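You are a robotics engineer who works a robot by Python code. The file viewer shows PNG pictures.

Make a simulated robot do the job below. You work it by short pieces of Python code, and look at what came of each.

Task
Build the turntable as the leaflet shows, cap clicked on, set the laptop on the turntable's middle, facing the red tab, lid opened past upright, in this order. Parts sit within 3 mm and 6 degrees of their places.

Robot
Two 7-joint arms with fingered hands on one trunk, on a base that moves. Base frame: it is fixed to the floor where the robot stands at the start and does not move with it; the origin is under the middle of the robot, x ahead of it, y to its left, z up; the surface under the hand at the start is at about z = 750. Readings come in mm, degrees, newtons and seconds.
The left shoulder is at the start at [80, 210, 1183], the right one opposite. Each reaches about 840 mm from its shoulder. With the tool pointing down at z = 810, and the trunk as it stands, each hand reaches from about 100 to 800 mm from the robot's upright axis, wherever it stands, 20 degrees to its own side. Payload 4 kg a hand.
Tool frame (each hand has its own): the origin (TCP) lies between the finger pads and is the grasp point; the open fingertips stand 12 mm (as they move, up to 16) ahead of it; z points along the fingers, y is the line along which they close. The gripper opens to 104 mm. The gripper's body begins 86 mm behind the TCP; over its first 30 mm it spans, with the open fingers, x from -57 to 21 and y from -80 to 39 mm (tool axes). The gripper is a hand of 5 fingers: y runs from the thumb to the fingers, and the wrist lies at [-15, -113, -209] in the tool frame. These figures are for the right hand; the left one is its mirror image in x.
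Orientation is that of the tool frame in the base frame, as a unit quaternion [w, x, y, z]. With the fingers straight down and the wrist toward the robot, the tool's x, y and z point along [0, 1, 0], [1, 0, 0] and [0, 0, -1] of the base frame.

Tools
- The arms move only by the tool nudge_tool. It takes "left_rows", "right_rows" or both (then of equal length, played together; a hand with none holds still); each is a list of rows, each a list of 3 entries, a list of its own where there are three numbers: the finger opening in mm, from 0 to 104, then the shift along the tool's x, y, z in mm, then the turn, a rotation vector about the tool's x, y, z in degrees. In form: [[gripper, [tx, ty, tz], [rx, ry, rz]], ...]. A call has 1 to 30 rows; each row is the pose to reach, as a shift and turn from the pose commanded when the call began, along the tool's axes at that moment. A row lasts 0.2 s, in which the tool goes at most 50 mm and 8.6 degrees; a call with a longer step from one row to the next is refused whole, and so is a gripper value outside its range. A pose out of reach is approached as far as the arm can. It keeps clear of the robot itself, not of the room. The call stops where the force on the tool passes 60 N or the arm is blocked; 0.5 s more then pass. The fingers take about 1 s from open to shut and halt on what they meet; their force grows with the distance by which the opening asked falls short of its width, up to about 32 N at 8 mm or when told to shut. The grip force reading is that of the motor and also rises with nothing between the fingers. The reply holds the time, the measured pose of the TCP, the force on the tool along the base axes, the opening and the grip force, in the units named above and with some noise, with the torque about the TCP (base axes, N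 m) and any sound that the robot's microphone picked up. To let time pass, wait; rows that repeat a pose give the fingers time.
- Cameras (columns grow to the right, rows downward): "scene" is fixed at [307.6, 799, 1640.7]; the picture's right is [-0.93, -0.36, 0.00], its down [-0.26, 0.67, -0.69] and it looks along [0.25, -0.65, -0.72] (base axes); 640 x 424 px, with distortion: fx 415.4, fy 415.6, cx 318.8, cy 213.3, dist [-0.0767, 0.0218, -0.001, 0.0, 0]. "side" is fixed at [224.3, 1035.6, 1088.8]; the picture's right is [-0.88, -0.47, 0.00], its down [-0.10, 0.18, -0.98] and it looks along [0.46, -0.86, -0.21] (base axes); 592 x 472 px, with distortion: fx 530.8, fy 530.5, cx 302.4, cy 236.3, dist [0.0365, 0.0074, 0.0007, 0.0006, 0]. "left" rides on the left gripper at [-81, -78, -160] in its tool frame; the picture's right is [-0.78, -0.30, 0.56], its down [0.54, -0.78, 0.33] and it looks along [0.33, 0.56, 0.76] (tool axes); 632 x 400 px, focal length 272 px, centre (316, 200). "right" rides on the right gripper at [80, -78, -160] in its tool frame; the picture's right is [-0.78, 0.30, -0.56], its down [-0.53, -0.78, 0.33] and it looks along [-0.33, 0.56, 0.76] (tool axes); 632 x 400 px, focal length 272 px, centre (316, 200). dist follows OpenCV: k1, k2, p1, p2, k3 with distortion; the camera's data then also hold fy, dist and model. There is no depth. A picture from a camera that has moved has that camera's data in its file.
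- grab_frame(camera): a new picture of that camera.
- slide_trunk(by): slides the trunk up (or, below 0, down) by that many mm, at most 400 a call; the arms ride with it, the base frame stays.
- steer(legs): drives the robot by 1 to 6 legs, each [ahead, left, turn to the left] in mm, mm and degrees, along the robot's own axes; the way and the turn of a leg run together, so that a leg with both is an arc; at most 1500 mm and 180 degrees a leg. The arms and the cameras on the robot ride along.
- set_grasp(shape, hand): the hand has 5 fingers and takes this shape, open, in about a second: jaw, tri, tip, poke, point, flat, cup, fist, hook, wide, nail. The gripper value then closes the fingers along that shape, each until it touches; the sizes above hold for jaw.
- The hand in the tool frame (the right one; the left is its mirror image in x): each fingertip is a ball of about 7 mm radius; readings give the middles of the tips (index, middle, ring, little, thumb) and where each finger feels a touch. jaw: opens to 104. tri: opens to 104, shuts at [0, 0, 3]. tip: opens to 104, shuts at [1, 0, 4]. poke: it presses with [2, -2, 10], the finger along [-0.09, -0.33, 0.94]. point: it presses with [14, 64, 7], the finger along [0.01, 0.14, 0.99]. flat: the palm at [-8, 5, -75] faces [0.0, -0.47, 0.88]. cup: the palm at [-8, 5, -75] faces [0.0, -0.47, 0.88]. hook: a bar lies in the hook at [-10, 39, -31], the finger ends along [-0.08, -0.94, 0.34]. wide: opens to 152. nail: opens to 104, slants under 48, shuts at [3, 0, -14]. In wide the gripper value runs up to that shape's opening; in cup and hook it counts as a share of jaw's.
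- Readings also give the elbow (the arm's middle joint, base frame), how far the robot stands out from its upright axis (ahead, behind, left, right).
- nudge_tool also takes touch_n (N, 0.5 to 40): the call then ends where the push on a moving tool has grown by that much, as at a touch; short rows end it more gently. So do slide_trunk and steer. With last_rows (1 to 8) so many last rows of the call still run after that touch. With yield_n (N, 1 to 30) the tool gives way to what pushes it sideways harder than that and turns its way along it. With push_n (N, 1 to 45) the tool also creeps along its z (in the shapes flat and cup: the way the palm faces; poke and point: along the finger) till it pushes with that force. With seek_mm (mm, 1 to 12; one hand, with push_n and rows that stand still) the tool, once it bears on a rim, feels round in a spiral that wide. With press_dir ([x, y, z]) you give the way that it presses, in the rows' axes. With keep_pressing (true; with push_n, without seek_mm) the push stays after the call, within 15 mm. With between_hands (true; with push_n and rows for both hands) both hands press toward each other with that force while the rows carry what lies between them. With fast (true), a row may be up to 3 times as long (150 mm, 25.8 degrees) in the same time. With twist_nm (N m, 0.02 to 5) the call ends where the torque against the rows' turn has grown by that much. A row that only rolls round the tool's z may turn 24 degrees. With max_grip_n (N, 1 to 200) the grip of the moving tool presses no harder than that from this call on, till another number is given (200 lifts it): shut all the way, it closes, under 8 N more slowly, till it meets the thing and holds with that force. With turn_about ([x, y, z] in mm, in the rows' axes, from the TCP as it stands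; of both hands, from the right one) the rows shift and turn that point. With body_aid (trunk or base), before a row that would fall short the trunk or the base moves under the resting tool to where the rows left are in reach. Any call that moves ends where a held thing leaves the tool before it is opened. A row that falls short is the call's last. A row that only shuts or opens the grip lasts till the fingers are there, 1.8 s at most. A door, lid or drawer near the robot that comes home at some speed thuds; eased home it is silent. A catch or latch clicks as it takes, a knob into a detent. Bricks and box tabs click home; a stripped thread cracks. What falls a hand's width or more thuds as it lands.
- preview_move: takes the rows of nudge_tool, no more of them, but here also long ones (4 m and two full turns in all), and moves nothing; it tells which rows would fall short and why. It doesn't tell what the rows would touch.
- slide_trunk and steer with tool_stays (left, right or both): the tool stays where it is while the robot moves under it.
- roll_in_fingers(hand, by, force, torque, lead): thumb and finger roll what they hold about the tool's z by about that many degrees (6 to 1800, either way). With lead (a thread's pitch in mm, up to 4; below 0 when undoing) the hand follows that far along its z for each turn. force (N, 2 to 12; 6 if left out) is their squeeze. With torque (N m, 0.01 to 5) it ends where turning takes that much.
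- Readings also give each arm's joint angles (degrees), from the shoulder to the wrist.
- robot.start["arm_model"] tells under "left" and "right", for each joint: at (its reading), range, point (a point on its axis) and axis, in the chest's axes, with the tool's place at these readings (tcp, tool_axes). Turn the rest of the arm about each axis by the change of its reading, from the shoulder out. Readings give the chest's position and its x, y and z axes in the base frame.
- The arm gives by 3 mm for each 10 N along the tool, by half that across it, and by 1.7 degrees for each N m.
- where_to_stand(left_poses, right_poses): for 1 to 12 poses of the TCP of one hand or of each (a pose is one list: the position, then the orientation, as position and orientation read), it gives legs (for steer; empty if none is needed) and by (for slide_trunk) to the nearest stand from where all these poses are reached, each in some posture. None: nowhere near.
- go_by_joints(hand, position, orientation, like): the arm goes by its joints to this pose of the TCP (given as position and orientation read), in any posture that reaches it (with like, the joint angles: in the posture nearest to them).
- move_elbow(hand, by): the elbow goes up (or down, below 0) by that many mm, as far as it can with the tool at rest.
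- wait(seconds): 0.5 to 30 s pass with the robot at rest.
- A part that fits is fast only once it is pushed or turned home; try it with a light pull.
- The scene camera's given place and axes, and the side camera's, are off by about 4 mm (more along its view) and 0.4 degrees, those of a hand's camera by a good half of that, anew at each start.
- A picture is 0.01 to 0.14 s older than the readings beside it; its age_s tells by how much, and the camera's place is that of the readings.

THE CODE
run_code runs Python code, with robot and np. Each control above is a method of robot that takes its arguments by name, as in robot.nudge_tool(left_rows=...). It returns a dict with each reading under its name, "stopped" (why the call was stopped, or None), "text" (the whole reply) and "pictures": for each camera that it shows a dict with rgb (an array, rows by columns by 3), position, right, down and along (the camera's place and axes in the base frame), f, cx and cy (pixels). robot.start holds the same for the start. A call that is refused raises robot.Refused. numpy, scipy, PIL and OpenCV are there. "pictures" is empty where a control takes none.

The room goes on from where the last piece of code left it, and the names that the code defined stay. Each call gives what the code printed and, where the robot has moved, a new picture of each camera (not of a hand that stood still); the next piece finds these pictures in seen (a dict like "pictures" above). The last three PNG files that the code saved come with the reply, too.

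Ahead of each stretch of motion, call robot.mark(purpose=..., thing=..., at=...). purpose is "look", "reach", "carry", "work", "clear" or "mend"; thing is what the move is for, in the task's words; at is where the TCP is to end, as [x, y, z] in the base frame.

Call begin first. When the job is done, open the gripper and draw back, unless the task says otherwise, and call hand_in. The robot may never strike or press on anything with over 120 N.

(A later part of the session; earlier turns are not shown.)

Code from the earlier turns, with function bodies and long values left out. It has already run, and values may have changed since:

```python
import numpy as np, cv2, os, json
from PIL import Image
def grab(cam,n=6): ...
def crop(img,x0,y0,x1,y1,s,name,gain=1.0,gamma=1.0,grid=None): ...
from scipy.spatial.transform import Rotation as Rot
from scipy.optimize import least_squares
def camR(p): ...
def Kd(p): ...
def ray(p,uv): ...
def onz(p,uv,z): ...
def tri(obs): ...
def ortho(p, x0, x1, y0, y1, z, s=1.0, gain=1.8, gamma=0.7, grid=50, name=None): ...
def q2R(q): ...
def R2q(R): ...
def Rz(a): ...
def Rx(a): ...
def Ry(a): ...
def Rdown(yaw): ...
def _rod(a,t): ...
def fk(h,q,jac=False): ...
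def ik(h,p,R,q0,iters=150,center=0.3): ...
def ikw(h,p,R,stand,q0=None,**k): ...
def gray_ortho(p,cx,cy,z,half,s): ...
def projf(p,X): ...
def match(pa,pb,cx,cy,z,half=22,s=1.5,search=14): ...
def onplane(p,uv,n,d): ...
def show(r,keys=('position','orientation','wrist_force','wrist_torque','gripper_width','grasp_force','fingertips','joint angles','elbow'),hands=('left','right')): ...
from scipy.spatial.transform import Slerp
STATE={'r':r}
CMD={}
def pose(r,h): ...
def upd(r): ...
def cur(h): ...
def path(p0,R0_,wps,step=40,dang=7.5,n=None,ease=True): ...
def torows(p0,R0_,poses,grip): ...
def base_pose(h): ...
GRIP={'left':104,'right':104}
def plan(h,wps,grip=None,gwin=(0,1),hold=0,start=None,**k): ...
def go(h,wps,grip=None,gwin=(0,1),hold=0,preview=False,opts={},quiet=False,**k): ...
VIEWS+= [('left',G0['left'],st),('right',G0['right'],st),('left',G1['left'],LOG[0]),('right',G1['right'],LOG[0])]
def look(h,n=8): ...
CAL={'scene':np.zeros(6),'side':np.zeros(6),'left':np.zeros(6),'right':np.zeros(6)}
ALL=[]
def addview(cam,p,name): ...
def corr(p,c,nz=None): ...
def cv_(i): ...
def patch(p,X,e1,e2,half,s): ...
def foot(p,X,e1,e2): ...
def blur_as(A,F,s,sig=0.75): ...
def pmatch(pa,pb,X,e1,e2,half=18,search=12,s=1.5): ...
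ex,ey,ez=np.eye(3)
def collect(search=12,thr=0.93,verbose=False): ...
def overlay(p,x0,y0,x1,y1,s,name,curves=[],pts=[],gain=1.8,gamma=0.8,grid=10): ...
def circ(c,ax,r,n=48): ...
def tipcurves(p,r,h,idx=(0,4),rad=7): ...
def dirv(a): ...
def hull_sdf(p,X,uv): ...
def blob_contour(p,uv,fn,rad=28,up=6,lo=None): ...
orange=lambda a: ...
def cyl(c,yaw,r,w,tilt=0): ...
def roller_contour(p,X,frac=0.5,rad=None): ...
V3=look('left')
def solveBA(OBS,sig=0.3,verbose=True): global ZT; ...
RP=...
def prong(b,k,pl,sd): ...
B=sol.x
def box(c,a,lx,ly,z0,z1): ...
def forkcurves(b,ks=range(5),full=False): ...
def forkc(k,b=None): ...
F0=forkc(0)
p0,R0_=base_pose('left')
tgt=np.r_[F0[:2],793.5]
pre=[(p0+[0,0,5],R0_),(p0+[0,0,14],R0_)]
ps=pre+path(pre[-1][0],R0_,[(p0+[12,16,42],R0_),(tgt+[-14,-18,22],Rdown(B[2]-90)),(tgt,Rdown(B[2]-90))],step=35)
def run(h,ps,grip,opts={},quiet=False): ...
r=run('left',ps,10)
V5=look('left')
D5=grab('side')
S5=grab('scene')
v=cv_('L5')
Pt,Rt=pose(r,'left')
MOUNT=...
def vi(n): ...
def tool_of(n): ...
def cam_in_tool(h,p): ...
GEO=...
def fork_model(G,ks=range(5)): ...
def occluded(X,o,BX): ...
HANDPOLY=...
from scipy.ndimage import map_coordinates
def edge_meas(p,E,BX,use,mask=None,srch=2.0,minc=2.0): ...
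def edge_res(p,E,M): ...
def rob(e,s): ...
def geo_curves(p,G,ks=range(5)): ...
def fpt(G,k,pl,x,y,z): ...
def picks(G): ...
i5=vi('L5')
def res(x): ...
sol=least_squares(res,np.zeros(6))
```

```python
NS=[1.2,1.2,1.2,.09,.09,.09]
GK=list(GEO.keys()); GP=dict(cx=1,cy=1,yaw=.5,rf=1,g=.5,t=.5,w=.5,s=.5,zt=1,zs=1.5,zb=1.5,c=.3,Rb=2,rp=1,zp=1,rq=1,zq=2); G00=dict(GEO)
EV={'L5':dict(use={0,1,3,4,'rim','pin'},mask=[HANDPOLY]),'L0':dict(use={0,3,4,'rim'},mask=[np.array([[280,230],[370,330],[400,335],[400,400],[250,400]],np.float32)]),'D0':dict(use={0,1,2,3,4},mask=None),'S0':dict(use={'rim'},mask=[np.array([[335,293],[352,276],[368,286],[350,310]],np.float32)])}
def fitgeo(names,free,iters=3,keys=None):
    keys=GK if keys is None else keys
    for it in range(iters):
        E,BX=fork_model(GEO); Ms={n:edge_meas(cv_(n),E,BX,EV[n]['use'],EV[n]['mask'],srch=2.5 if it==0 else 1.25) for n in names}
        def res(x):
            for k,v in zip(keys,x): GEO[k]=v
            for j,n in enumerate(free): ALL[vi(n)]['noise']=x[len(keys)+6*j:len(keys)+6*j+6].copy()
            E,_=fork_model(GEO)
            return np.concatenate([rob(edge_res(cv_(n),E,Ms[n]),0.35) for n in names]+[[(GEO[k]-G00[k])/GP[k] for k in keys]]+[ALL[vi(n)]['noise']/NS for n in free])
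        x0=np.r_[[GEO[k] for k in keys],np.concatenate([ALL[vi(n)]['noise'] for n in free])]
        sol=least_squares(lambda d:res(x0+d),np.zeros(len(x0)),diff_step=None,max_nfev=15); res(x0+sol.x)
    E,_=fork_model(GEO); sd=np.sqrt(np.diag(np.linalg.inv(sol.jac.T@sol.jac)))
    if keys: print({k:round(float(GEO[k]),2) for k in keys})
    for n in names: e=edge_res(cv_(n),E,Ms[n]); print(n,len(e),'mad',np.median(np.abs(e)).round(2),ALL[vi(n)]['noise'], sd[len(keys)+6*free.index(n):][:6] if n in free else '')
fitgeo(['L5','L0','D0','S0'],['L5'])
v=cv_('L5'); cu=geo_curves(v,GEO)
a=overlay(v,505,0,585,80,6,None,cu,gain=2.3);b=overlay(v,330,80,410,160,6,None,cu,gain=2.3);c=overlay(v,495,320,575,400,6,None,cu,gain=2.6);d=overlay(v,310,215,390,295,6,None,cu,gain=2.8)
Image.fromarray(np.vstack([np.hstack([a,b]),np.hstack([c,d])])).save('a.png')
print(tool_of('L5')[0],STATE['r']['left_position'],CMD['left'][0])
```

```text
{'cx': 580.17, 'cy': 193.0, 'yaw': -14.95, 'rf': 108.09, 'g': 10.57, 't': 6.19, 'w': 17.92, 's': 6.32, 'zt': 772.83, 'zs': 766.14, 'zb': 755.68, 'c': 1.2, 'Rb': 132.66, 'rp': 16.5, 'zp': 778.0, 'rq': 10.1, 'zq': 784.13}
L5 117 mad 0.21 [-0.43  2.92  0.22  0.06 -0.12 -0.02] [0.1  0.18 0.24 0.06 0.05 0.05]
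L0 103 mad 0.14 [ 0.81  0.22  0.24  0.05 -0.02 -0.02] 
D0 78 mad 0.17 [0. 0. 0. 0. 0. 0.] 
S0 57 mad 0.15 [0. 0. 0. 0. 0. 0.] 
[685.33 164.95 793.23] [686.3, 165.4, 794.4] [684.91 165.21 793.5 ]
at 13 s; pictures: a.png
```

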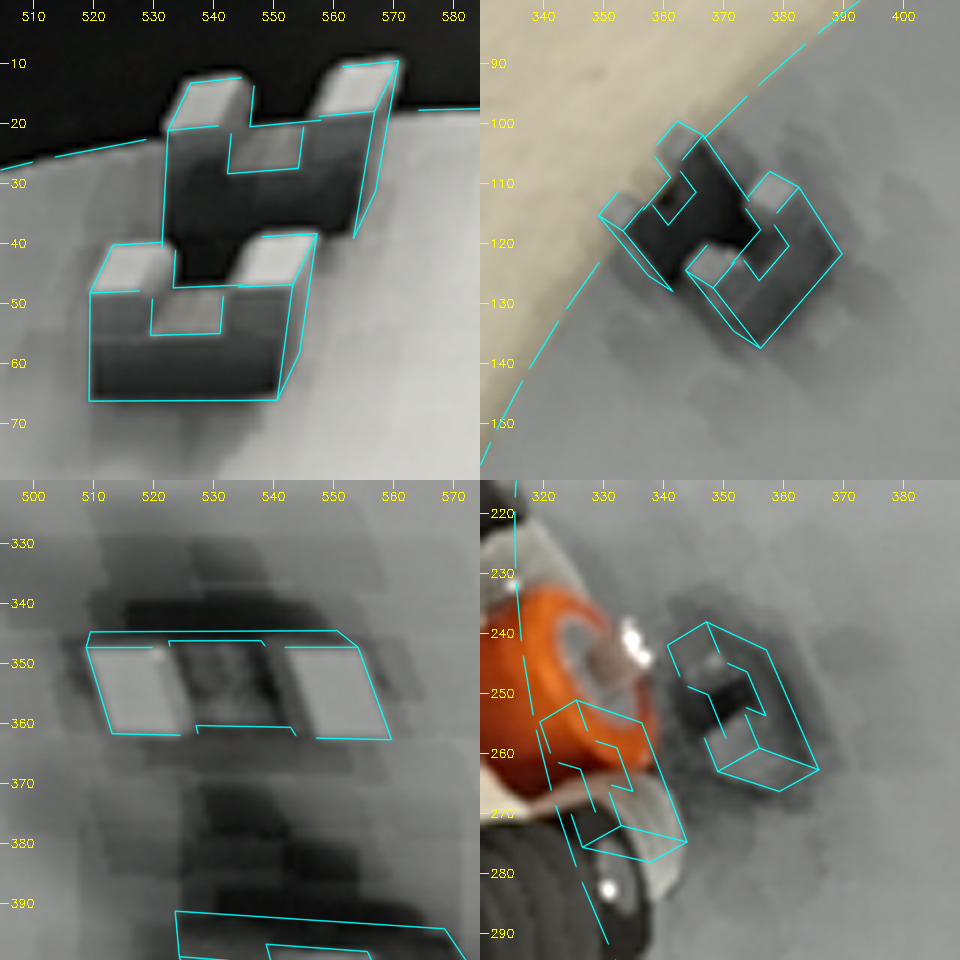

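```python
def redness(a): return (a[...,0]-a[...,2])/(a.sum(-1)+12)
def held_contours(p,box=(295,220,350,285),thr=None,up=8):
    x0,y0,x1,y1=box; a=p['rgb'][y0:y1,x0:x1].astype(np.float32)
    m=a[...,0]-0.55*a[...,1]-0.5*a[...,2]
    # normalise by the local level of the roller colour
    loc=cv2.dilate(cv2.GaussianBlur(m,(0,0),0.6),cv2.getStructuringElement(cv2.MORPH_ELLIPSE,(5,5)))
    f=m-0.5*np.maximum(loc,25)-2
    f=cv2.resize(f,None,fx=up,fy=up,interpolation=cv2.INTER_CUBIC)
    cs,_=cv2.findContours((f>0).astype(np.uint8),cv2.RETR_LIST,cv2.CHAIN_APPROX_NONE)
    return np.vstack([((c.reshape(-1,2)+0.5)/up-0.5+[x0,y0])[::4] for c in cs if len(c)>20*up])
RG=dict(r=11.8,w=14.0,ch=1.0,rh=7.3,ra=2.9,la=14.5)
def roller_rings(c,ax,G):
    return [circ(c+ax*s*G['w']/2,ax,G['r']-G['ch'],64) for s in(-1,1)]+[circ(c+ax*s*(G['w']/2-G['ch']),ax,G['r'],64) for s in(-1,1)]
def axdir(a,b): return Rz(a)@Ry(b)@ex
def roller_curves(c,ax,G,full=False):
    rr=roller_rings(c,ax,G)
    return [rr[0],rr[3],circ(c-ax*G['w']/2,ax,G['rh']),circ(c-ax*G['w']/2,ax,G['ra']),circ(c-ax*G['la'],ax,G['ra']),circ(c+ax*G['la'],ax,G['ra'])]
ct=cam_in_tool('left',V5); con=held_contours(V5)
c=overlay(ct,290,220,355,285,14,None,roller_curves(np.array([-.5,2,1.5]),ex,RG),gain=2.3)
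for u in con: cv2.circle(c,tuple(((u-[290,220]+0.5)*14).astype(int).tolist()),1,(0,255,0),-1)
Image.fromarray(c).save('a.png')
crop(V5['rgb'],290,220,355,285,14,'b.png',2.3,0.7,5)
```

```text
at 13 s; pictures: a.png, b.png
```

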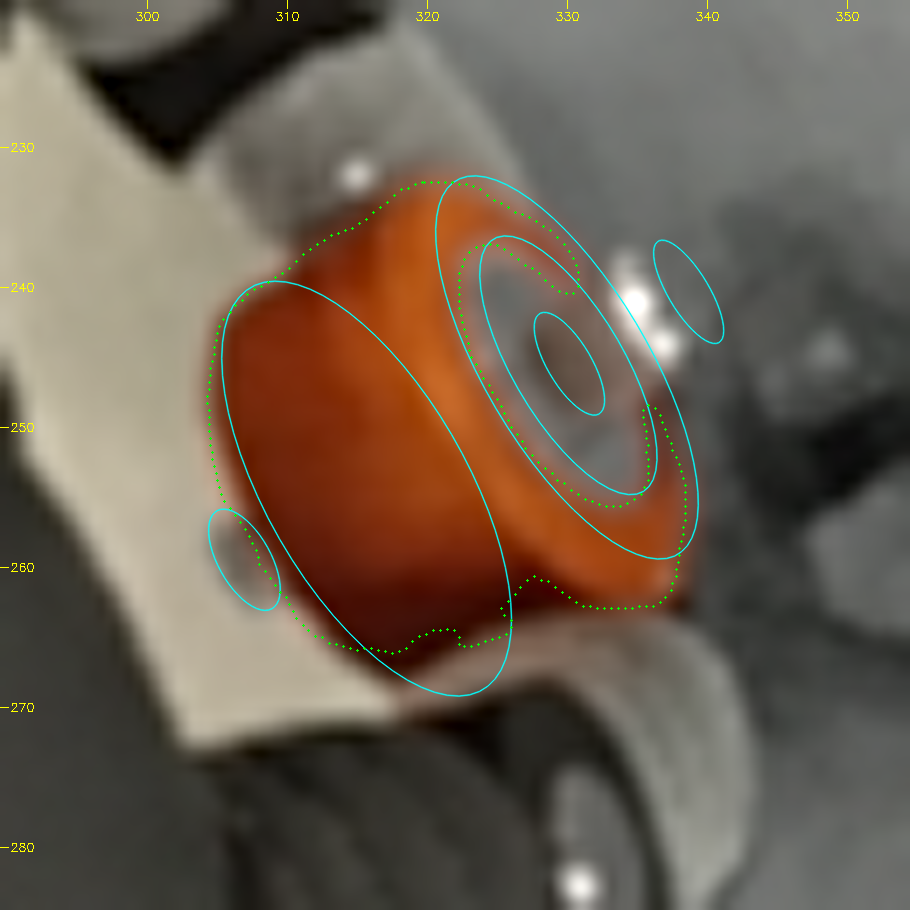

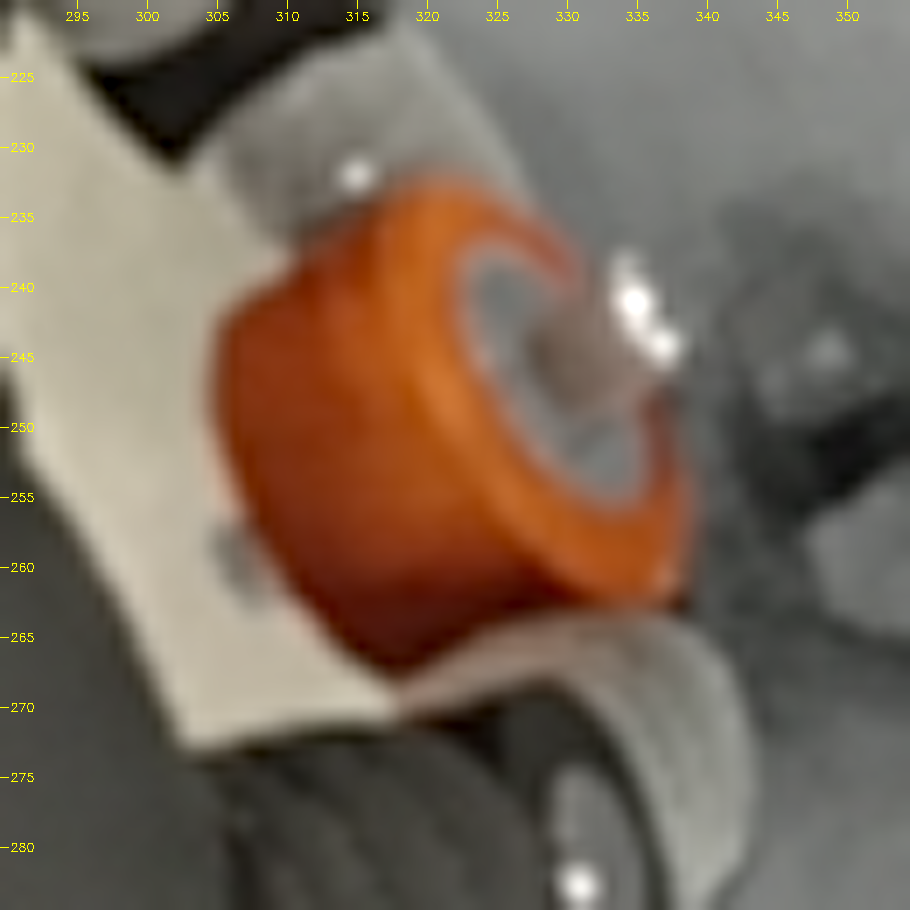

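```python
def poly_sd(poly,uv):
    a=poly[:-1];b=poly[1:];t=b-a;L_=np.linalg.norm(t,axis=1);t=t/L_[:,None];n=np.c_[t[:,1],-t[:,0]]
    if ((poly.mean(0)-a)*n).sum(1).mean()>0: n=-n
    return (uv@n.T-(a*n).sum(1)).max(1)
def fit_held(p,x0=(0.3,1.6,1.4,0,0),zprior=(1.4,0.5),shape=False,name=None,h='left'):
    ct=cam_in_tool(h,p); con=held_contours(p); x=np.array(x0,float); G=dict(RG)
    keys=['r','w','rh'] if shape else []
    x=np.r_[x,[G[k] for k in keys]]
    def parts(x):
        for k,v in zip(keys,x[5:]): G[k]=v
        c=x[:3];ax=axdir(x[3],x[4])
        return np.vstack(roller_rings(c,ax,G)),circ(c-ax*G['w']/2,ax,G['rh'],64),c,ax
    for it in range(3):
        out,hub,c,ax=parts(x)
        e1=hull_sdf(ct,out,con);e2=poly_sd(projf(ct,hub),con)
        axle=np.vstack([circ(c-ax*G['w']/2,ax,G['ra']),circ(c-ax*G['la'],ax,G['ra'])]); ea=hull_sdf(ct,axle,con)
        uc=projf(ct,c)[0]; d=con-uc
        bad=(ea<1.5)|((d[:,1]>8.5)&(d[:,0]<13)&(d[:,0]>-9))|((d[:,1]<-8)&(d[:,0]<-4.5)&(d[:,0]>-13.5))
        k1=(np.abs(e1)<np.abs(e2))&(np.abs(e1)<2.5)&~bad; k2=(np.abs(e2)<=np.abs(e1))&(np.abs(e2)<2.5)&~bad
        def res(x):
            out,hub,c,ax=parts(x)
            return np.r_[rob(hull_sdf(ct,out,con[k1]),0.4)*0.5,rob(poly_sd(projf(ct,hub),con[k2]),0.4)*0.5,(x[2]-zprior[0])/zprior[1],x[3]/4,x[4]/4]
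        xx=x.copy(); sol=least_squares(lambda d:res(xx+d),np.zeros(len(x)),diff_step=None,jac=lambda d:np.array([(res(xx+d+0.02*e)-res(xx+d-0.02*e))/0.04 for e in np.eye(len(x))]).T,max_nfev=20); x=xx+sol.x
    sd=np.sqrt(np.diag(np.linalg.inv(sol.jac.T@sol.jac))); out,hub,c,ax=parts(x)
    print('held',x,'+-',sd)
    im=overlay(ct,290,220,355,285,9,None,roller_curves(c,ax,G),gain=2.3)
    for u in con[k1|k2]: cv2.circle(im,tuple(((u-[290,220]+0.5)*9).astype(int).tolist()),1,(0,255,0),-1)
    if name: Image.fromarray(im).save(name)
    return x,im
x,im1=fit_held(V5,shape=True); x2,im2=fit_held(V5)
Image.fromarray(np.hstack([im1,im2])).save('a.png')
Pt,Rt=tool_of('L5'); c=Pt+Rt@x[:3]; ax=Rt@axdir(x[3],x[4]); print(c,ax)
G=dict(RG,r=x[5],w=x[6],rh=x[7])
vd=corr(D5,CAL['side']);vs=corr(S5,CAL['scene'])
a=overlay(vd,290,268,322,305,18,None,roller_curves(c,ax,G)[:3]+geo_curves(vd,GEO,[0]),gain=2.3,grid=5)
b=overlay(vs,258,218,290,255,18,None,roller_curves(c,ax,G)[:3],gain=2.3,grid=5)
Image.fromarray(np.hstack([a,b])).save('b.png')
Fc=fpt(GEO,0,0,0,0,c[2]); print('offset radial,tangential',(c-Fc)@dirv(GEO['yaw']),(c-Fc)@dirv(GEO['yaw']+90))
```

```text
held [ 0.34  1.7   1.39 -0.05 -1.56 11.83 13.82  7.46] +- [0.26 0.26 0.5  0.57 0.63 0.11 0.15 0.12]
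held [ 0.49  1.81  1.63  0.25 -1.97] +- [0.2  0.22 0.41 0.54 0.54]
[685.23 163.22 791.83] [ 0.97 -0.26 -0.03]
offset radial,tangential 1.086161410345666 -1.6591502023549023
at 13 s; pictures: a.png, b.png
```

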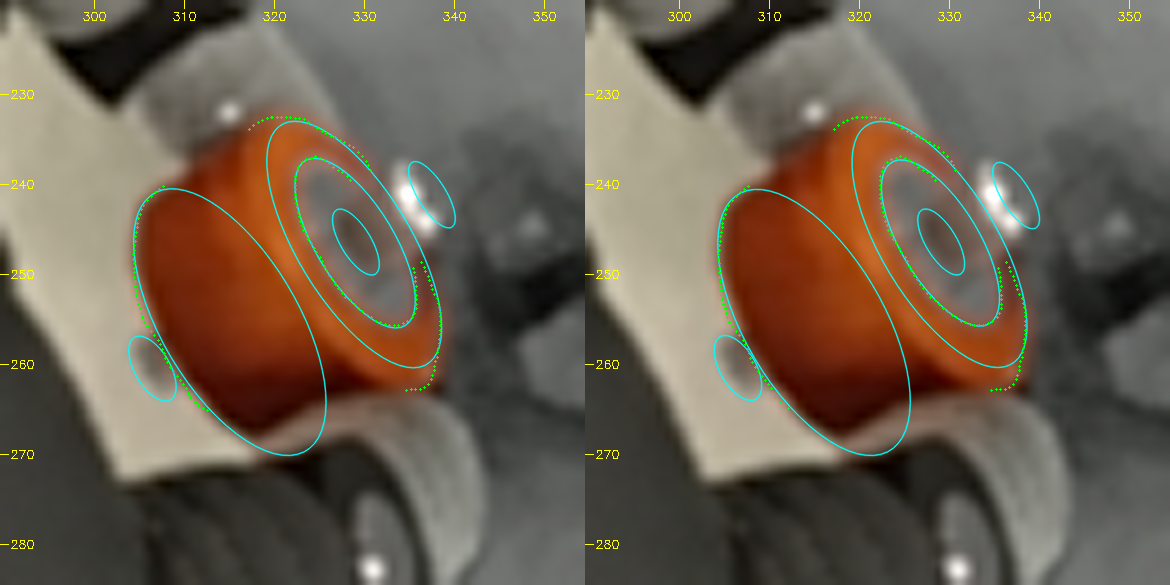

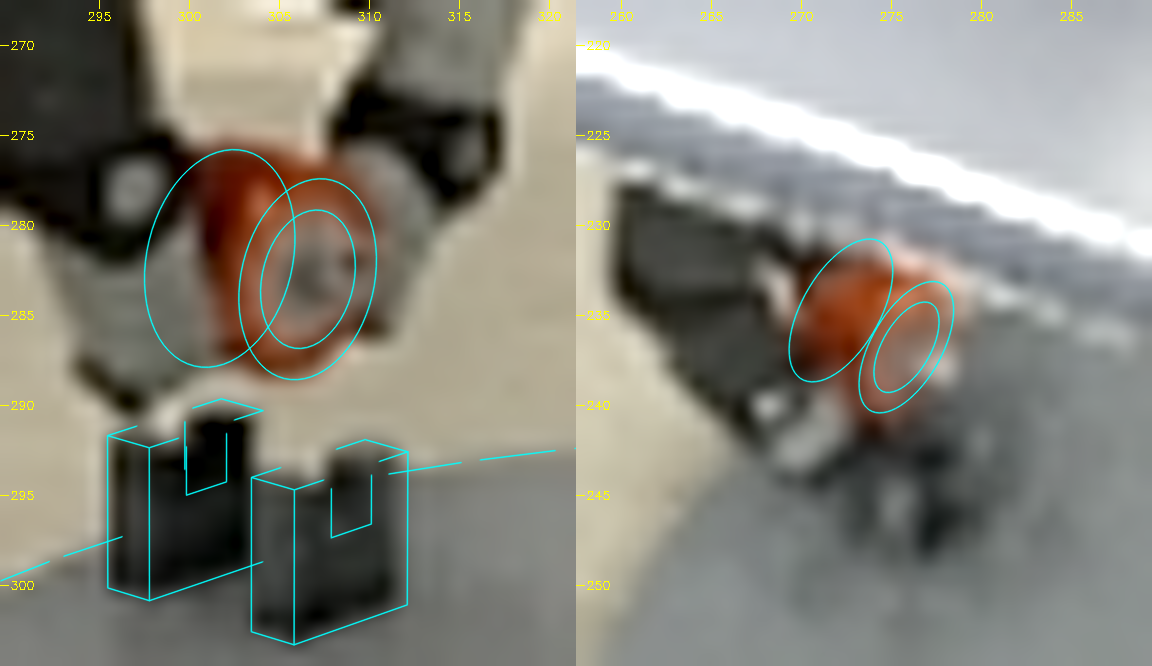

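```python
RG.update(r=11.83,w=13.85,rh=7.45)
ZAX=769.0
def align_pose(n,x,k,gain_rot=0.8):
    Pt,Rt=tool_of(n); ax=Rt@axdir(x[3],x[4]); u=dirv(GEO['yaw']+72*k); u=u*np.sign(u@ax)
    w=np.cross(ax,u); dR=Rot.from_rotvec(w*gain_rot).as_matrix(); Rn=dR@Rt
    c=Pt+Rt@x[:3]; Fc=fpt(GEO,k,0,0,0,c[2]); a=GEO['yaw']+72*k
    print('roller z',c[2].round(2),'off rad,tan',((c-Fc)@dirv(a)).round(2),((c-Fc)@dirv(a+90)).round(2),'rot',np.degrees(w).round(2))
    return Pt,Rt,Fc-Rn@x[:3],Rn,c[2]
def insert(n,x,k,touch=3.0,over=0.5):
    Pt,Rt,Pn,Rn,zc=align_pose(n,x,k)
    CMD['left']=(Pt,Rt)
    zs=[zc-1.0,min(zc-2.5,787.5)]+list(np.linspace(785.5,ZAX-over,9))
    ps=[(Pn+[0,0,z-zc],Rn) for z in zs]
    r0=STATE['r']; r=run('left',ps,GRIP['left'],opts=dict(touch_n=touch))
    print('  sank by readings',round(r0['left_position'][2]-r['left_position'][2],1),'wanted',round(zc-ZAX,1))
    return r
def locate(name,use,search=True):
    """look with the left camera, locate it on the base's edges"""
    p=look('left'); i=addview('left',p,name); EV[name]=dict(use=use,mask=[HANDPOLY])
    t,M=MOUNT['left']; R=camR(p).T@M; Pc=p['position']-R@t
    Pr=np.array(STATE['r']['left_position']); guess=(Pr+CMD['left'][0])/2 if 'left' in CMD else Pr
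    ALL[i]['noise']=np.r_[(guess-Pc)*0.7,0,0,0]
    fitgeo([name],[name],iters=4,keys=[]); print('  tool',tool_of(name)[0],'reading',Pr,'cmd',CMD.get('left',[None])[0])
    return p
xA=x[:5]
robot.mark(purpose='carry',thing='first roller',at=[685,165,770])
r=insert('L5',xA,0)
V6=locate('L6',{1,3,4,'rim','pin'})
x,im=fit_held(V6,xA); align_pose('L6',x,0)
v=cv_('L6'); a=overlay(v,290,220,355,285,9,None,geo_curves(v,GEO,[0]),gain=2.6)
Image.fromarray(np.hstack([im,a])).save('a.png')
D6=grab('side'); crop(D6['rgb'],280,265,330,315,14,'b.png',2.3,0.8,10)
```

```text
roller z 791.83 off rad,tan 1.09 -1.66 rot [-0.38 -1.42  0.01]
t 15.9 stopped stopped in row 11 (left hand): the force on the tool changed by as much as was asked; the commanded pose now lies on the row's line, as far along as the tool got base [167.5, -1.9, -14.0] chest [172.0, -1.5, 1181.9]
  left {'position': [685.0, 165.1, 774.2], 'orientation': [-0.002, 0.991, -0.13, 0.01], 'wrist_force': [0.7, -0.4, -0.6], 'wrist_torque': [0.0, 0.01, 0.03], 'gripper_width': 21.1, 'grasp_force': 12.1, 'fingertips': [[-0.3, 15.9, 2.8], [8.2, -1.4, -57.8], [25.4, -4.2, -66.1], [37.3, -4.9, -69.7], [-0.2, -17.3, 2.4]], 'joint angles': [33.7, 32.3, -13.2, 67.5, 43.5, -109.6, -103.4], 'elbow': [428.7, 237.9, 920.6]}
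  ["left joints allow a turn about the tool's z of: [100.0, -200.0]", "stopped in row 11 (left hand): the force on the tool changed by as much as was asked; the commanded pose now lies on the row's line, as far along as the tool got"]
  left_touch: [[0.8, 12.5, 2.1], -, -, -, [0.2, -11.2, 0.9]]
  rows 11 err [ 0.3 -1.7  4.3] [0.27 0.1  0.06]
  sank by readings 20.2 wanted 22.8
L6 84 mad 0.24 [ 0.46  1.68  1.14 -0.05 -0.18  0.01] [0.04 0.06 0.14 0.05 0.05 0.02]
  tool [683.9  165.84 772.68] reading [685.  165.1 774.2] cmd None
held [ 1.05  1.78  1.31  0.09 -0.6 ] +- [0.27 0.26 0.43 0.65 0.95]
roller z 771.38 off rad,tan 0.2 -1.25 rot [0.14 0.52 0.19]
at 16 s; pictures: scene, left, side, a.png, b.png
```

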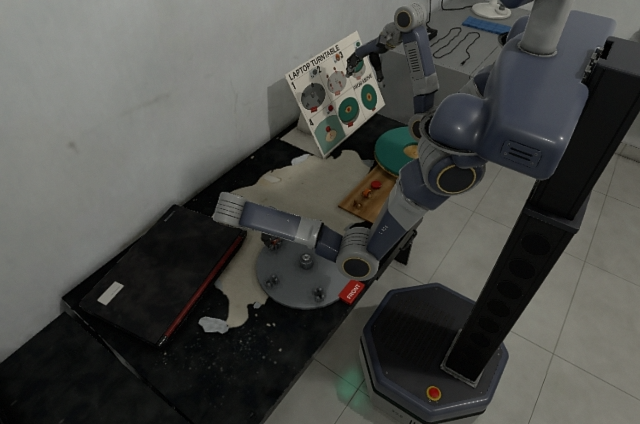

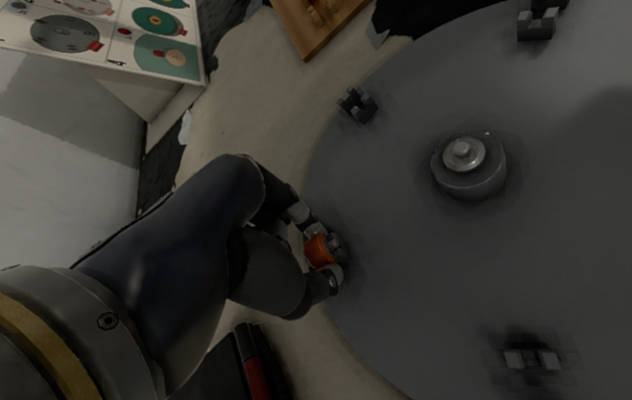

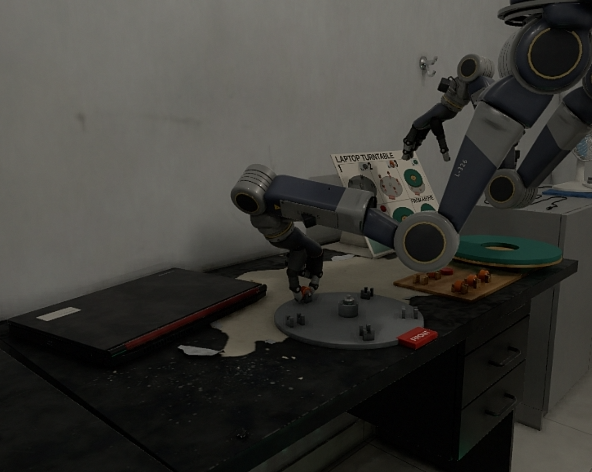

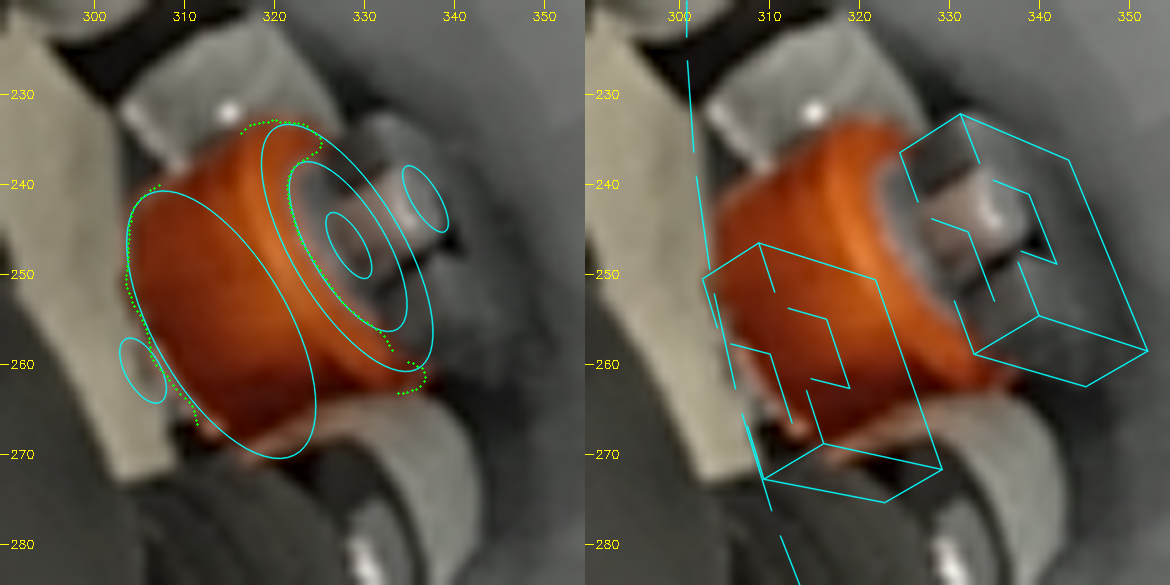

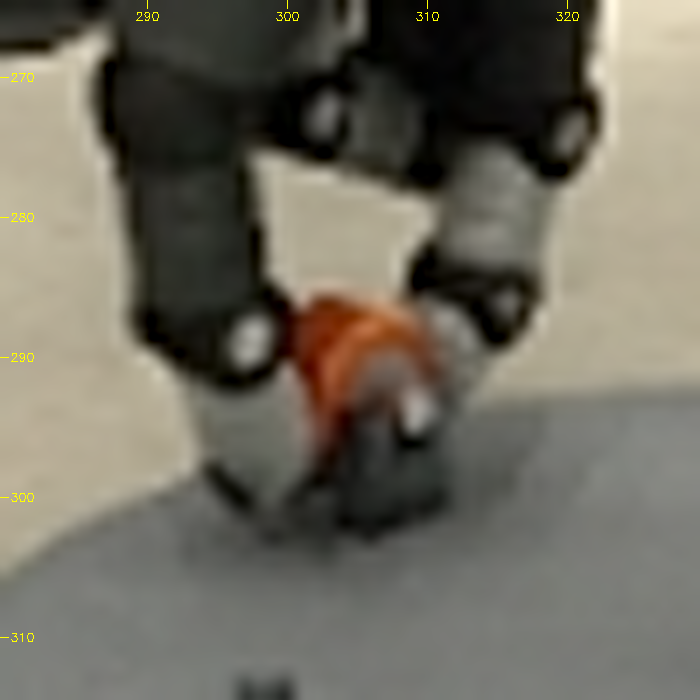

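```python
Pt,Rt=tool_of('L6'); CMD['left']=(Pt,Rt); tv=dirv(GEO['yaw']+90)
ps=[(Pt+tv*0.8+[0,0,-z],Rt) for z in (0.5,1.5,2.5,3.5,4.2)]
r=run('left',ps,10,opts=dict(touch_n=4))
V7=locate('L7',{1,3,4,'rim','pin'})
x,im=fit_held(V7,xA); align_pose('L7',x,0)
v=cv_('L7'); a=overlay(v,290,220,355,285,9,None,geo_curves(v,GEO,[0]),gain=2.6)
Image.fromarray(np.hstack([im,a])).save('a.png')
D7=grab('side'); crop(D7['rgb'],280,265,330,315,14,'b.png',2.3,0.8,10)
```

```text
t 17.1 stopped None base [167.5, -1.9, -14.0] chest [171.8, -1.8, 1182.0]
  left {'position': [684.3, 165.7, 770.8], 'orientation': [-0.001, 0.991, -0.13, 0.01], 'wrist_force': [3.3, -2.1, 1.0], 'wrist_torque': [0.01, 0.0, 0.02], 'gripper_width': 21.1, 'grasp_force': 12.2, 'fingertips': [[-0.3, 15.9, 2.8], [8.2, -1.4, -57.8], [25.4, -4.2, -66.1], [37.3, -4.9, -69.7], [0.4, -16.1, 1.8]], 'joint angles': [33.9, 32.2, -13.3, 67.0, 43.4, -109.1, -104.0], 'elbow': [430.8, 237.7, 917.8]}
  ["left joints allow a turn about the tool's z of: [100.0, -300.0]"]
  left_touch: [[-0.4, 11.9, 3.0], -, -, -, [-0.3, -10.9, 1.2]]
  rows 5 err [ 0.2 -0.9  2.3] [-0.04  0.03  0.11]
L7 80 mad 0.23 [ 0.61  0.74 -0.85 -0.02 -0.22  0.03] [0.04 0.06 0.14 0.05 0.05 0.02]
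  tool [683.76 167.08 769.35] reading [684.3 165.7 770.8] cmd [684.1  166.62 768.48]
held [ 2.03  2.59  1.61  0.67 -1.02] +- [0.31 0.26 0.44 0.82 1.17]
roller z 767.77 off rad,tan 0.74 -0.89 rot [0.04 0.16 0.77]
at 17 s; pictures: scene, left, side, a.png, b.png
```

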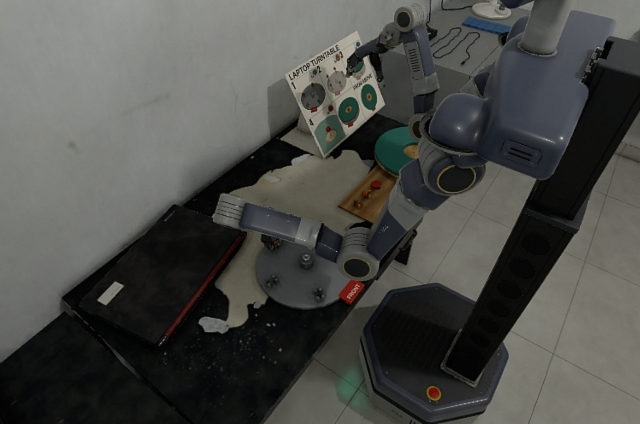

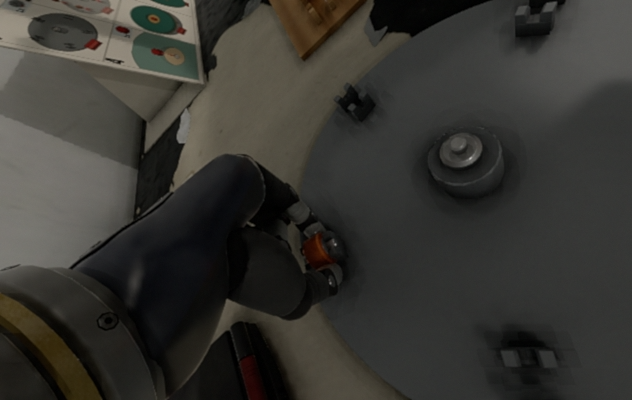

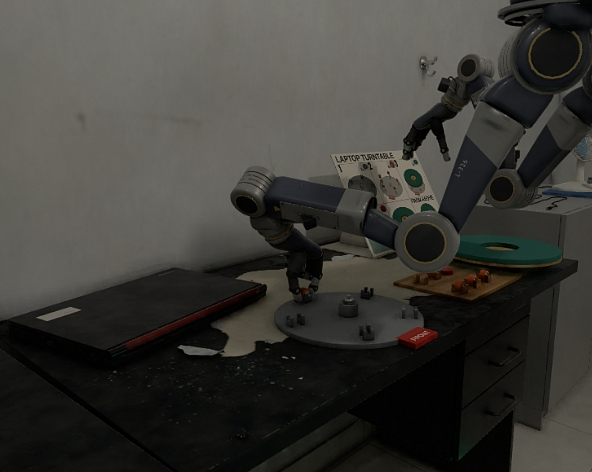

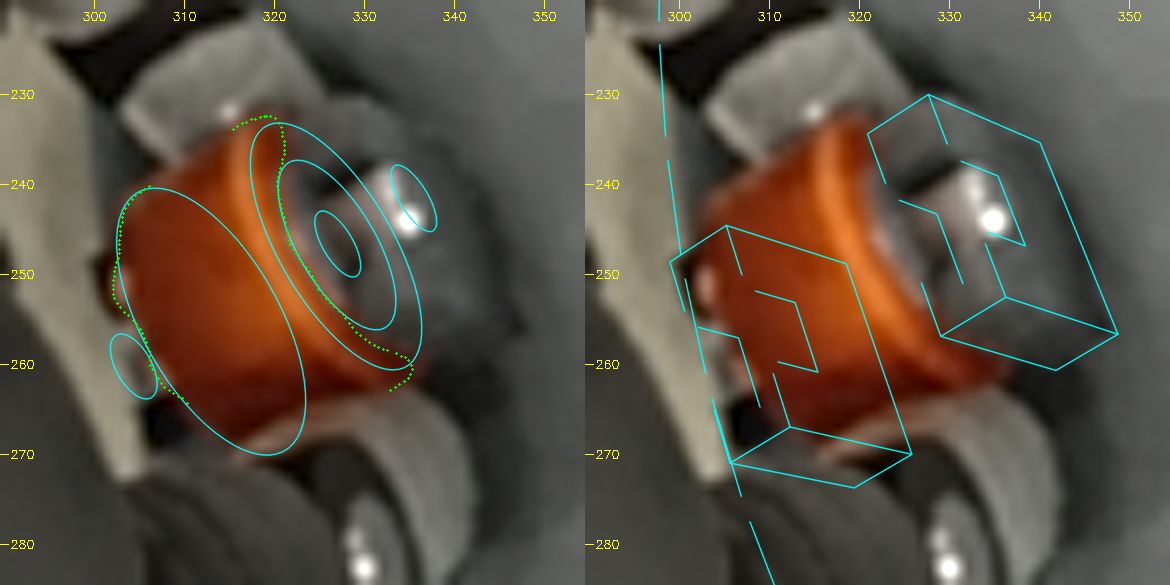

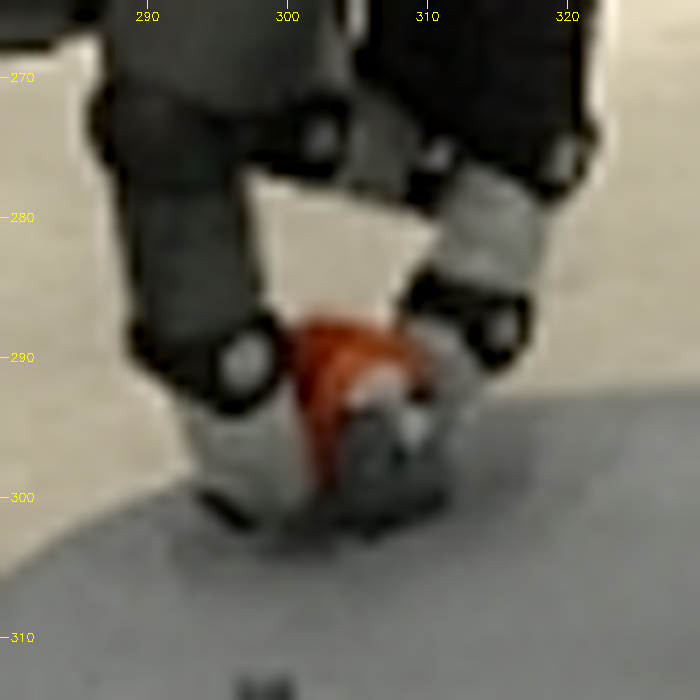

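```python
print(tool_of('L3')[0],tool_of('L2')[0])
RG.update(r=11.73,w=13.75,rh=7.39); ZPR=(-0.2,0.4)
def leave_and_reach(k,target,yaw,thing,open_=38,zcl=812):
    p0,R0_=base_pose('left')
    robot.mark(purpose='clear',thing='roller',at=[float(p0[0]),float(p0[1]),800.])
    r=upd(robot.nudge_tool(left_rows=[[open_,[0,0,0],[0,0,0]]])); GRIP['left']=open_
    robot.mark(purpose='reach',thing=thing,at=[float(a) for a in target])
    d=target-p0; d[2]=0; d/=np.linalg.norm(d); Rn=Rdown(yaw)
    ps=[(p0+[0,0,8],R0_),(p0+[0,0,22],R0_)]
    ps+=path(ps[-1][0],R0_,[(np.r_[(p0+d*25)[:2],zcl+4],R0_ if abs(Rot.from_matrix(Rn@R0_.T).magnitude())<0.1 else Slerp([0,1],Rot.from_matrix([R0_,Rn]))(0.12).as_matrix()),(np.r_[(target-d*14)[:2],zcl+2],Rn),(target+[0,0,22],Rn)],step=38,ease=False)
    ps+=[(target+[0,0,8],Rn),(target,Rn)]
    return run('left',ps,open_)
r=leave_and_reach(0,RP['B']+[0,0,3.2],-105.0,'second roller')
V8=look('left'); ct=cam_in_tool('left',V8)
a=overlay(ct,280,205,370,305,6,None,roller_curves(np.array([-0.3,0.8,0.5]),ex,RG),gain=2.3)
b=overlay(cam_in_tool('left',V3),280,205,370,305,6,None,roller_curves(np.array([-0.3,0.8,0.5]),ex,RG),gain=2.3)
Image.fromarray(np.hstack([a,b])).save('a.png')
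D8=grab('side'); vd=corr(D8,CAL['side']); overlay(vd,265,275,445,355,7,'b.png',geo_curves(vd,GEO),gain=2.2)
```

```text
[520.43 -60.72 769.74] [519.28 -61.69 824.15]
t 22.4 stopped None base [167.5, -1.9, -14.0] chest [170.2, -3.2, 1182.5]
  left {'position': [508.3, -114.2, 773.8], 'orientation': [0.002, 0.991, -0.131, 0.001], 'wrist_force': [-0.3, 0.4, 0.4], 'wrist_torque': [-0.04, 0.0, 0.0], 'gripper_width': 41.0, 'grasp_force': 0.1, 'fingertips': [[-0.6, 26.0, 4.9], [8.6, -2.3, -46.8], [25.3, -6.8, -55.9], [35.5, -7.8, -62.3], [0.3, -27.0, 1.7]], 'joint angles': [0.3, 11.1, -26.7, 95.5, 38.0, -87.0, -60.0], 'elbow': [340.0, 181.5, 886.4]}
  ["left joints allow a turn about the tool's z of: [160.0, -140.0]"]
  rows 14 err [ 2.1 -0.5  2.6] [-0.24 -0.08 -0.06]
at 22 s; pictures: scene, left, side, a.png, b.png
```

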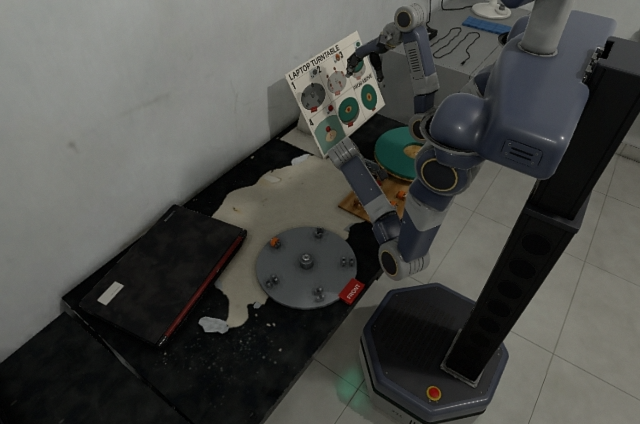

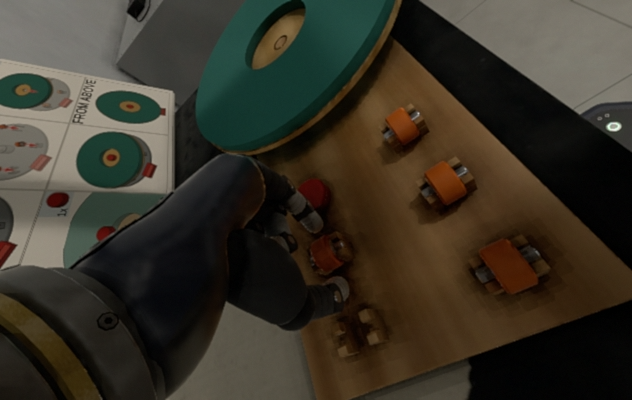

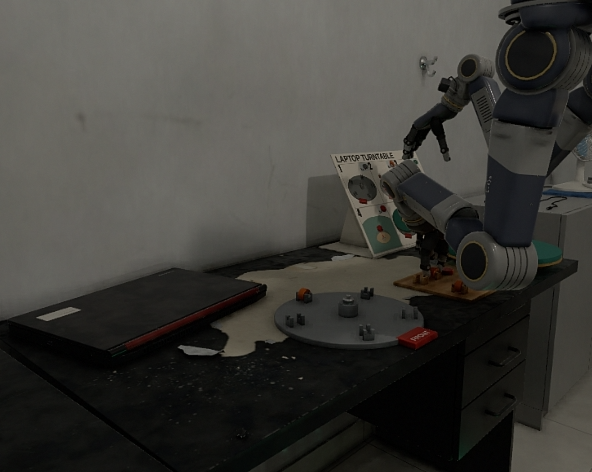

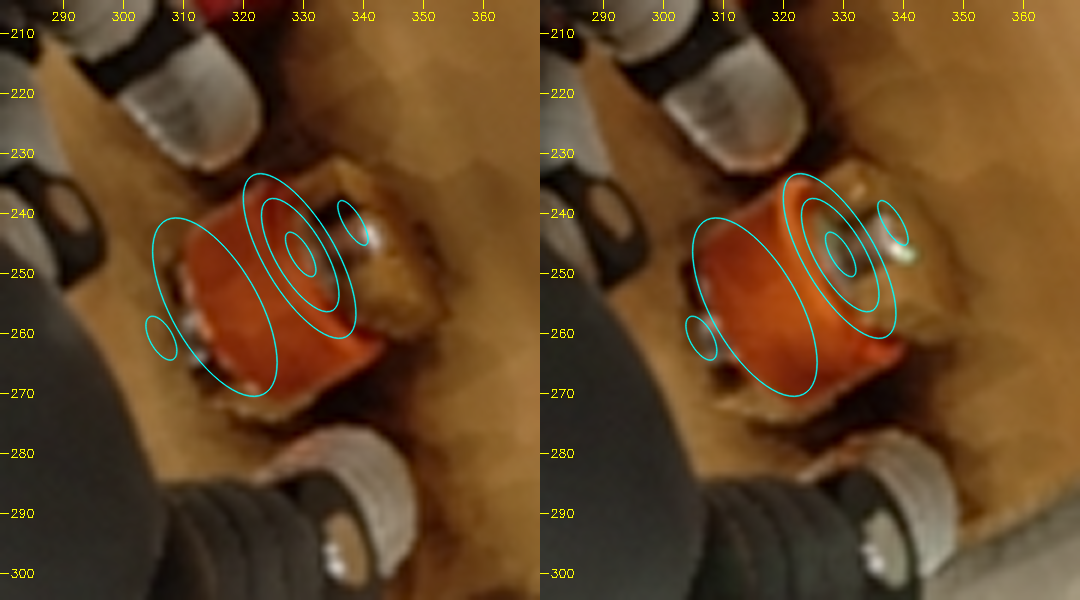

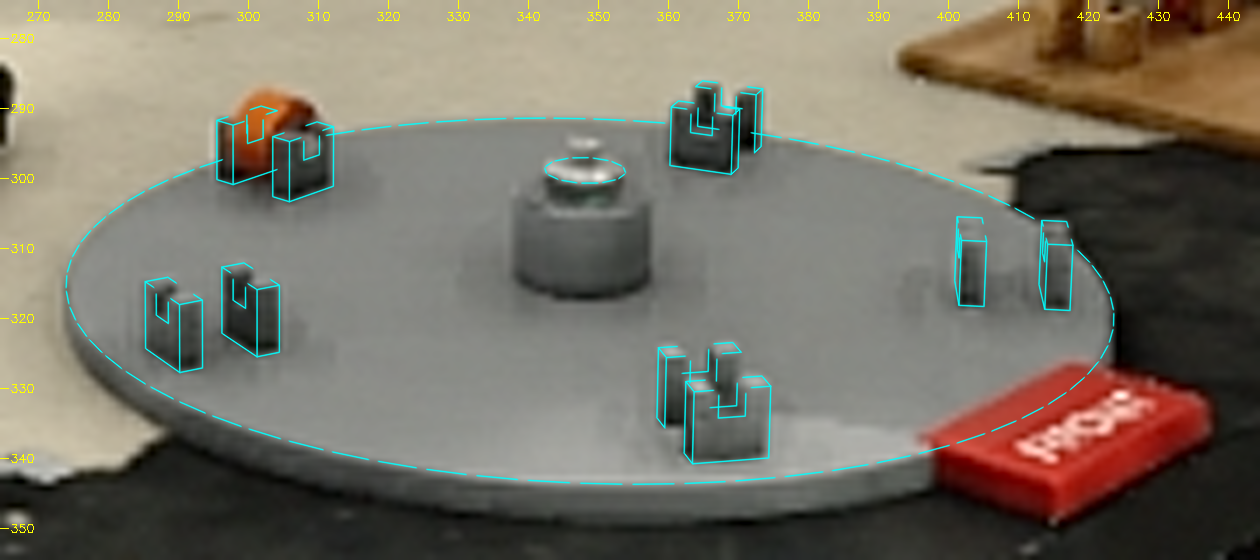

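```python
TG=dict(x=403.3,y=0.0,yaw=-14.95,d=180,z=753.2,fx=40.0,fy=28,dx=90,dy=55,zt=772,g=10.57,t=6.1,w=18,s=6.4,capr=15.5,capz=762)
def tray_model(T,empty=()):
    u=dirv(T['yaw']);v=dirv(T['yaw']-90);o=np.array([T['x'],T['y'],T['z']]);E=[];BX=[]
    for i in range(9): E.append((o+u*T['d']*(i+.1)/9,o+u*T['d']*(i+.9)/9,ez,-v,'edge'))
    for i in range(10):
        E.append((o+v*20*(i+.1),o+v*20*(i+.9),ez,-u,'edge')); E.append((o+u*T['d']+v*20*(i+.1),o+u*T['d']+v*20*(i+.9),ez,u,'back'))
    for nm,(i,j) in dict(C=(0,0),D=(0,1),E=(0,2),A=(1,0),B=(1,1)).items():
        c=o+u*(T['fx']+i*T['dx'])+v*(T['fy']+j*T['dy'])
        G=dict(GEO,cx=c[0],cy=c[1],rf=0,yaw=T['yaw'],zb=T['z'],zt=T['zt'],zs=T['zt']-6.7,g=T['g'],t=T['t'],w=T['w'],s=T['s'])
        e,b=fork_model(G,[0]); BX+=b; E+=[(a,b_,n1,n2,nm) for a,b_,n1,n2,tag in e if tag==0]
        if nm not in empty: BX.append((np.r_[c[:2],0],u,-v,np.array([-7,-12,756]),np.array([7,12,780])))
    return E,BX
def tray_pos(nm):
    i,j=dict(C=(0,0),D=(0,1),E=(0,2),A=(1,0),B=(1,1),cap=(1,2))[nm]; T=TG
    return np.array([T['x'],T['y'],768.])+dirv(T['yaw'])*(T['fx']+i*T['dx'])+dirv(T['yaw']-90)*(T['fy']+j*T['dy'])
print([tray_pos(k).round(1) for k in 'ABCDE'])
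i8=addview('left',V8,'L8'); t,M=MOUNT['left']; Pc=V8['position']-camR(V8).T@M@t; print(Pc,CMD['left'][0])
ALL[i8]['noise']=np.r_[(np.array(r['left_position'])+CMD['left'][0]+Pc)/3-Pc,0,0,0]
TV={'L2':((),{'edge','back','C','D','E'}),'L3':((),{'edge','C','D','E'}),'L8':(('A',),{'edge','back','A','C','D','E'})}
def fittray(names,free,keys,iters=4):
    T0=dict(TG)
    for it in range(iters):
        Ms={n:edge_meas(cv_(n),*tray_model(TG,TV[n][0]),TV[n][1],[HANDPOLY],srch=2.5 if it<2 else 1.25) for n in names}
        def res(x):
            for k,v in zip(keys,x): TG[k]=v
            for j,n in enumerate(free): ALL[vi(n)]['noise']=x[len(keys)+6*j:len(keys)+6*j+6].copy()
            E,_=tray_model(TG)
            return np.concatenate([rob(edge_res(cv_(n),E,Ms[n]),0.35) for n in names]+[[(TG[k]-T0[k])/1.5 for k in keys]]+[ALL[vi(n)]['noise']/NS for n in free])
        x0=np.r_[[TG[k] for k in keys],np.concatenate([ALL[vi(n)]['noise'] for n in free])]
        sol=least_squares(lambda d:res(x0+d),np.zeros(len(x0)),max_nfev=15); res(x0+sol.x)
    E,_=tray_model(TG); sd=np.sqrt(np.diag(np.linalg.inv(sol.jac.T@sol.jac)))
    if keys: print({k:round(float(TG[k]),2) for k in keys})
    for n in names: e=edge_res(cv_(n),E,Ms[n]); print(n,len(e),'mad',np.median(np.abs(e)).round(2),ALL[vi(n)]['noise'], sd[len(keys)+6*free.index(n):][:3] if n in free else '', tool_of(n)[0])
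fittray(['L2','L3','L8'],['L8'],['x','y','yaw','d','z','fx','fy','dx','dy','zt','g','t','w'])
def model_curves(p,E,BX):
    o=np.array(p['position']);out=[]
    for a,b,n1,n2,tag in E:
        m=(a+b)/2;d=o-m
        if (m-o)@p['along']>40 and max(n1@d,n2@d)>0 and not occluded(m[None],o,BX)[0]: out.append(np.array([a,b]))
    return out
v=cv_('L8'); overlay(v,290,90,632,400,3.5,'a.png',model_curves(v,*tray_model(TG,('A',))),gain=2.2,grid=20)
print([tray_pos(k).round(1) for k in 'ABCDE'])
for n,k in(('L3','A'),('L8','B')): Pt,Rt=tool_of(n); print(n,Rt.T@(tray_pos(k)-Pt))
```

```text
[array([521.7, -60.6, 768. ]), array([ 507.5, -113.7,  768. ]), array([434.7, -37.4, 768. ]), array([420.5, -90.5, 768. ]), array([ 406.3, -143.6,  768. ])]
[ 507.66 -114.65  772.94] [ 506.2 -113.7  771.2]
{'x': 403.53, 'y': 1.37, 'yaw': -14.92, 'd': 178.58, 'z': 754.48, 'fx': 39.78, 'fy': 30.27, 'dx': 90.52, 'dy': 55.27, 'zt': 771.04, 'g': 10.54, 't': 3.6, 'w': 18.31}
L2 71 mad 0.18 [-0.67 -0.39 -0.09 -0.03 -0.03  0.02]  [519.28 -61.69 824.15]
L3 66 mad 0.17 [ 0.75  1.08 -0.02  0.04  0.01 -0.02]  [520.43 -60.72 769.74]
L8 86 mad 0.22 [ 0.09  0.15 -0.61 -0.   -0.03 -0.07] [0.08 0.17 0.26] [ 507.74 -114.49  772.32]
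[array([521.6, -61.4, 768. ]), array([ 507.4, -114.8,  768. ]), array([434.2, -38.1, 768. ]), array([420. , -91.5, 768. ]), array([ 405.7, -144.9,  768. ])]
L3 [1.36 0.36 1.74]
L8 [-0.23  0.39  4.32]
at 22 s; pictures: a.png
```

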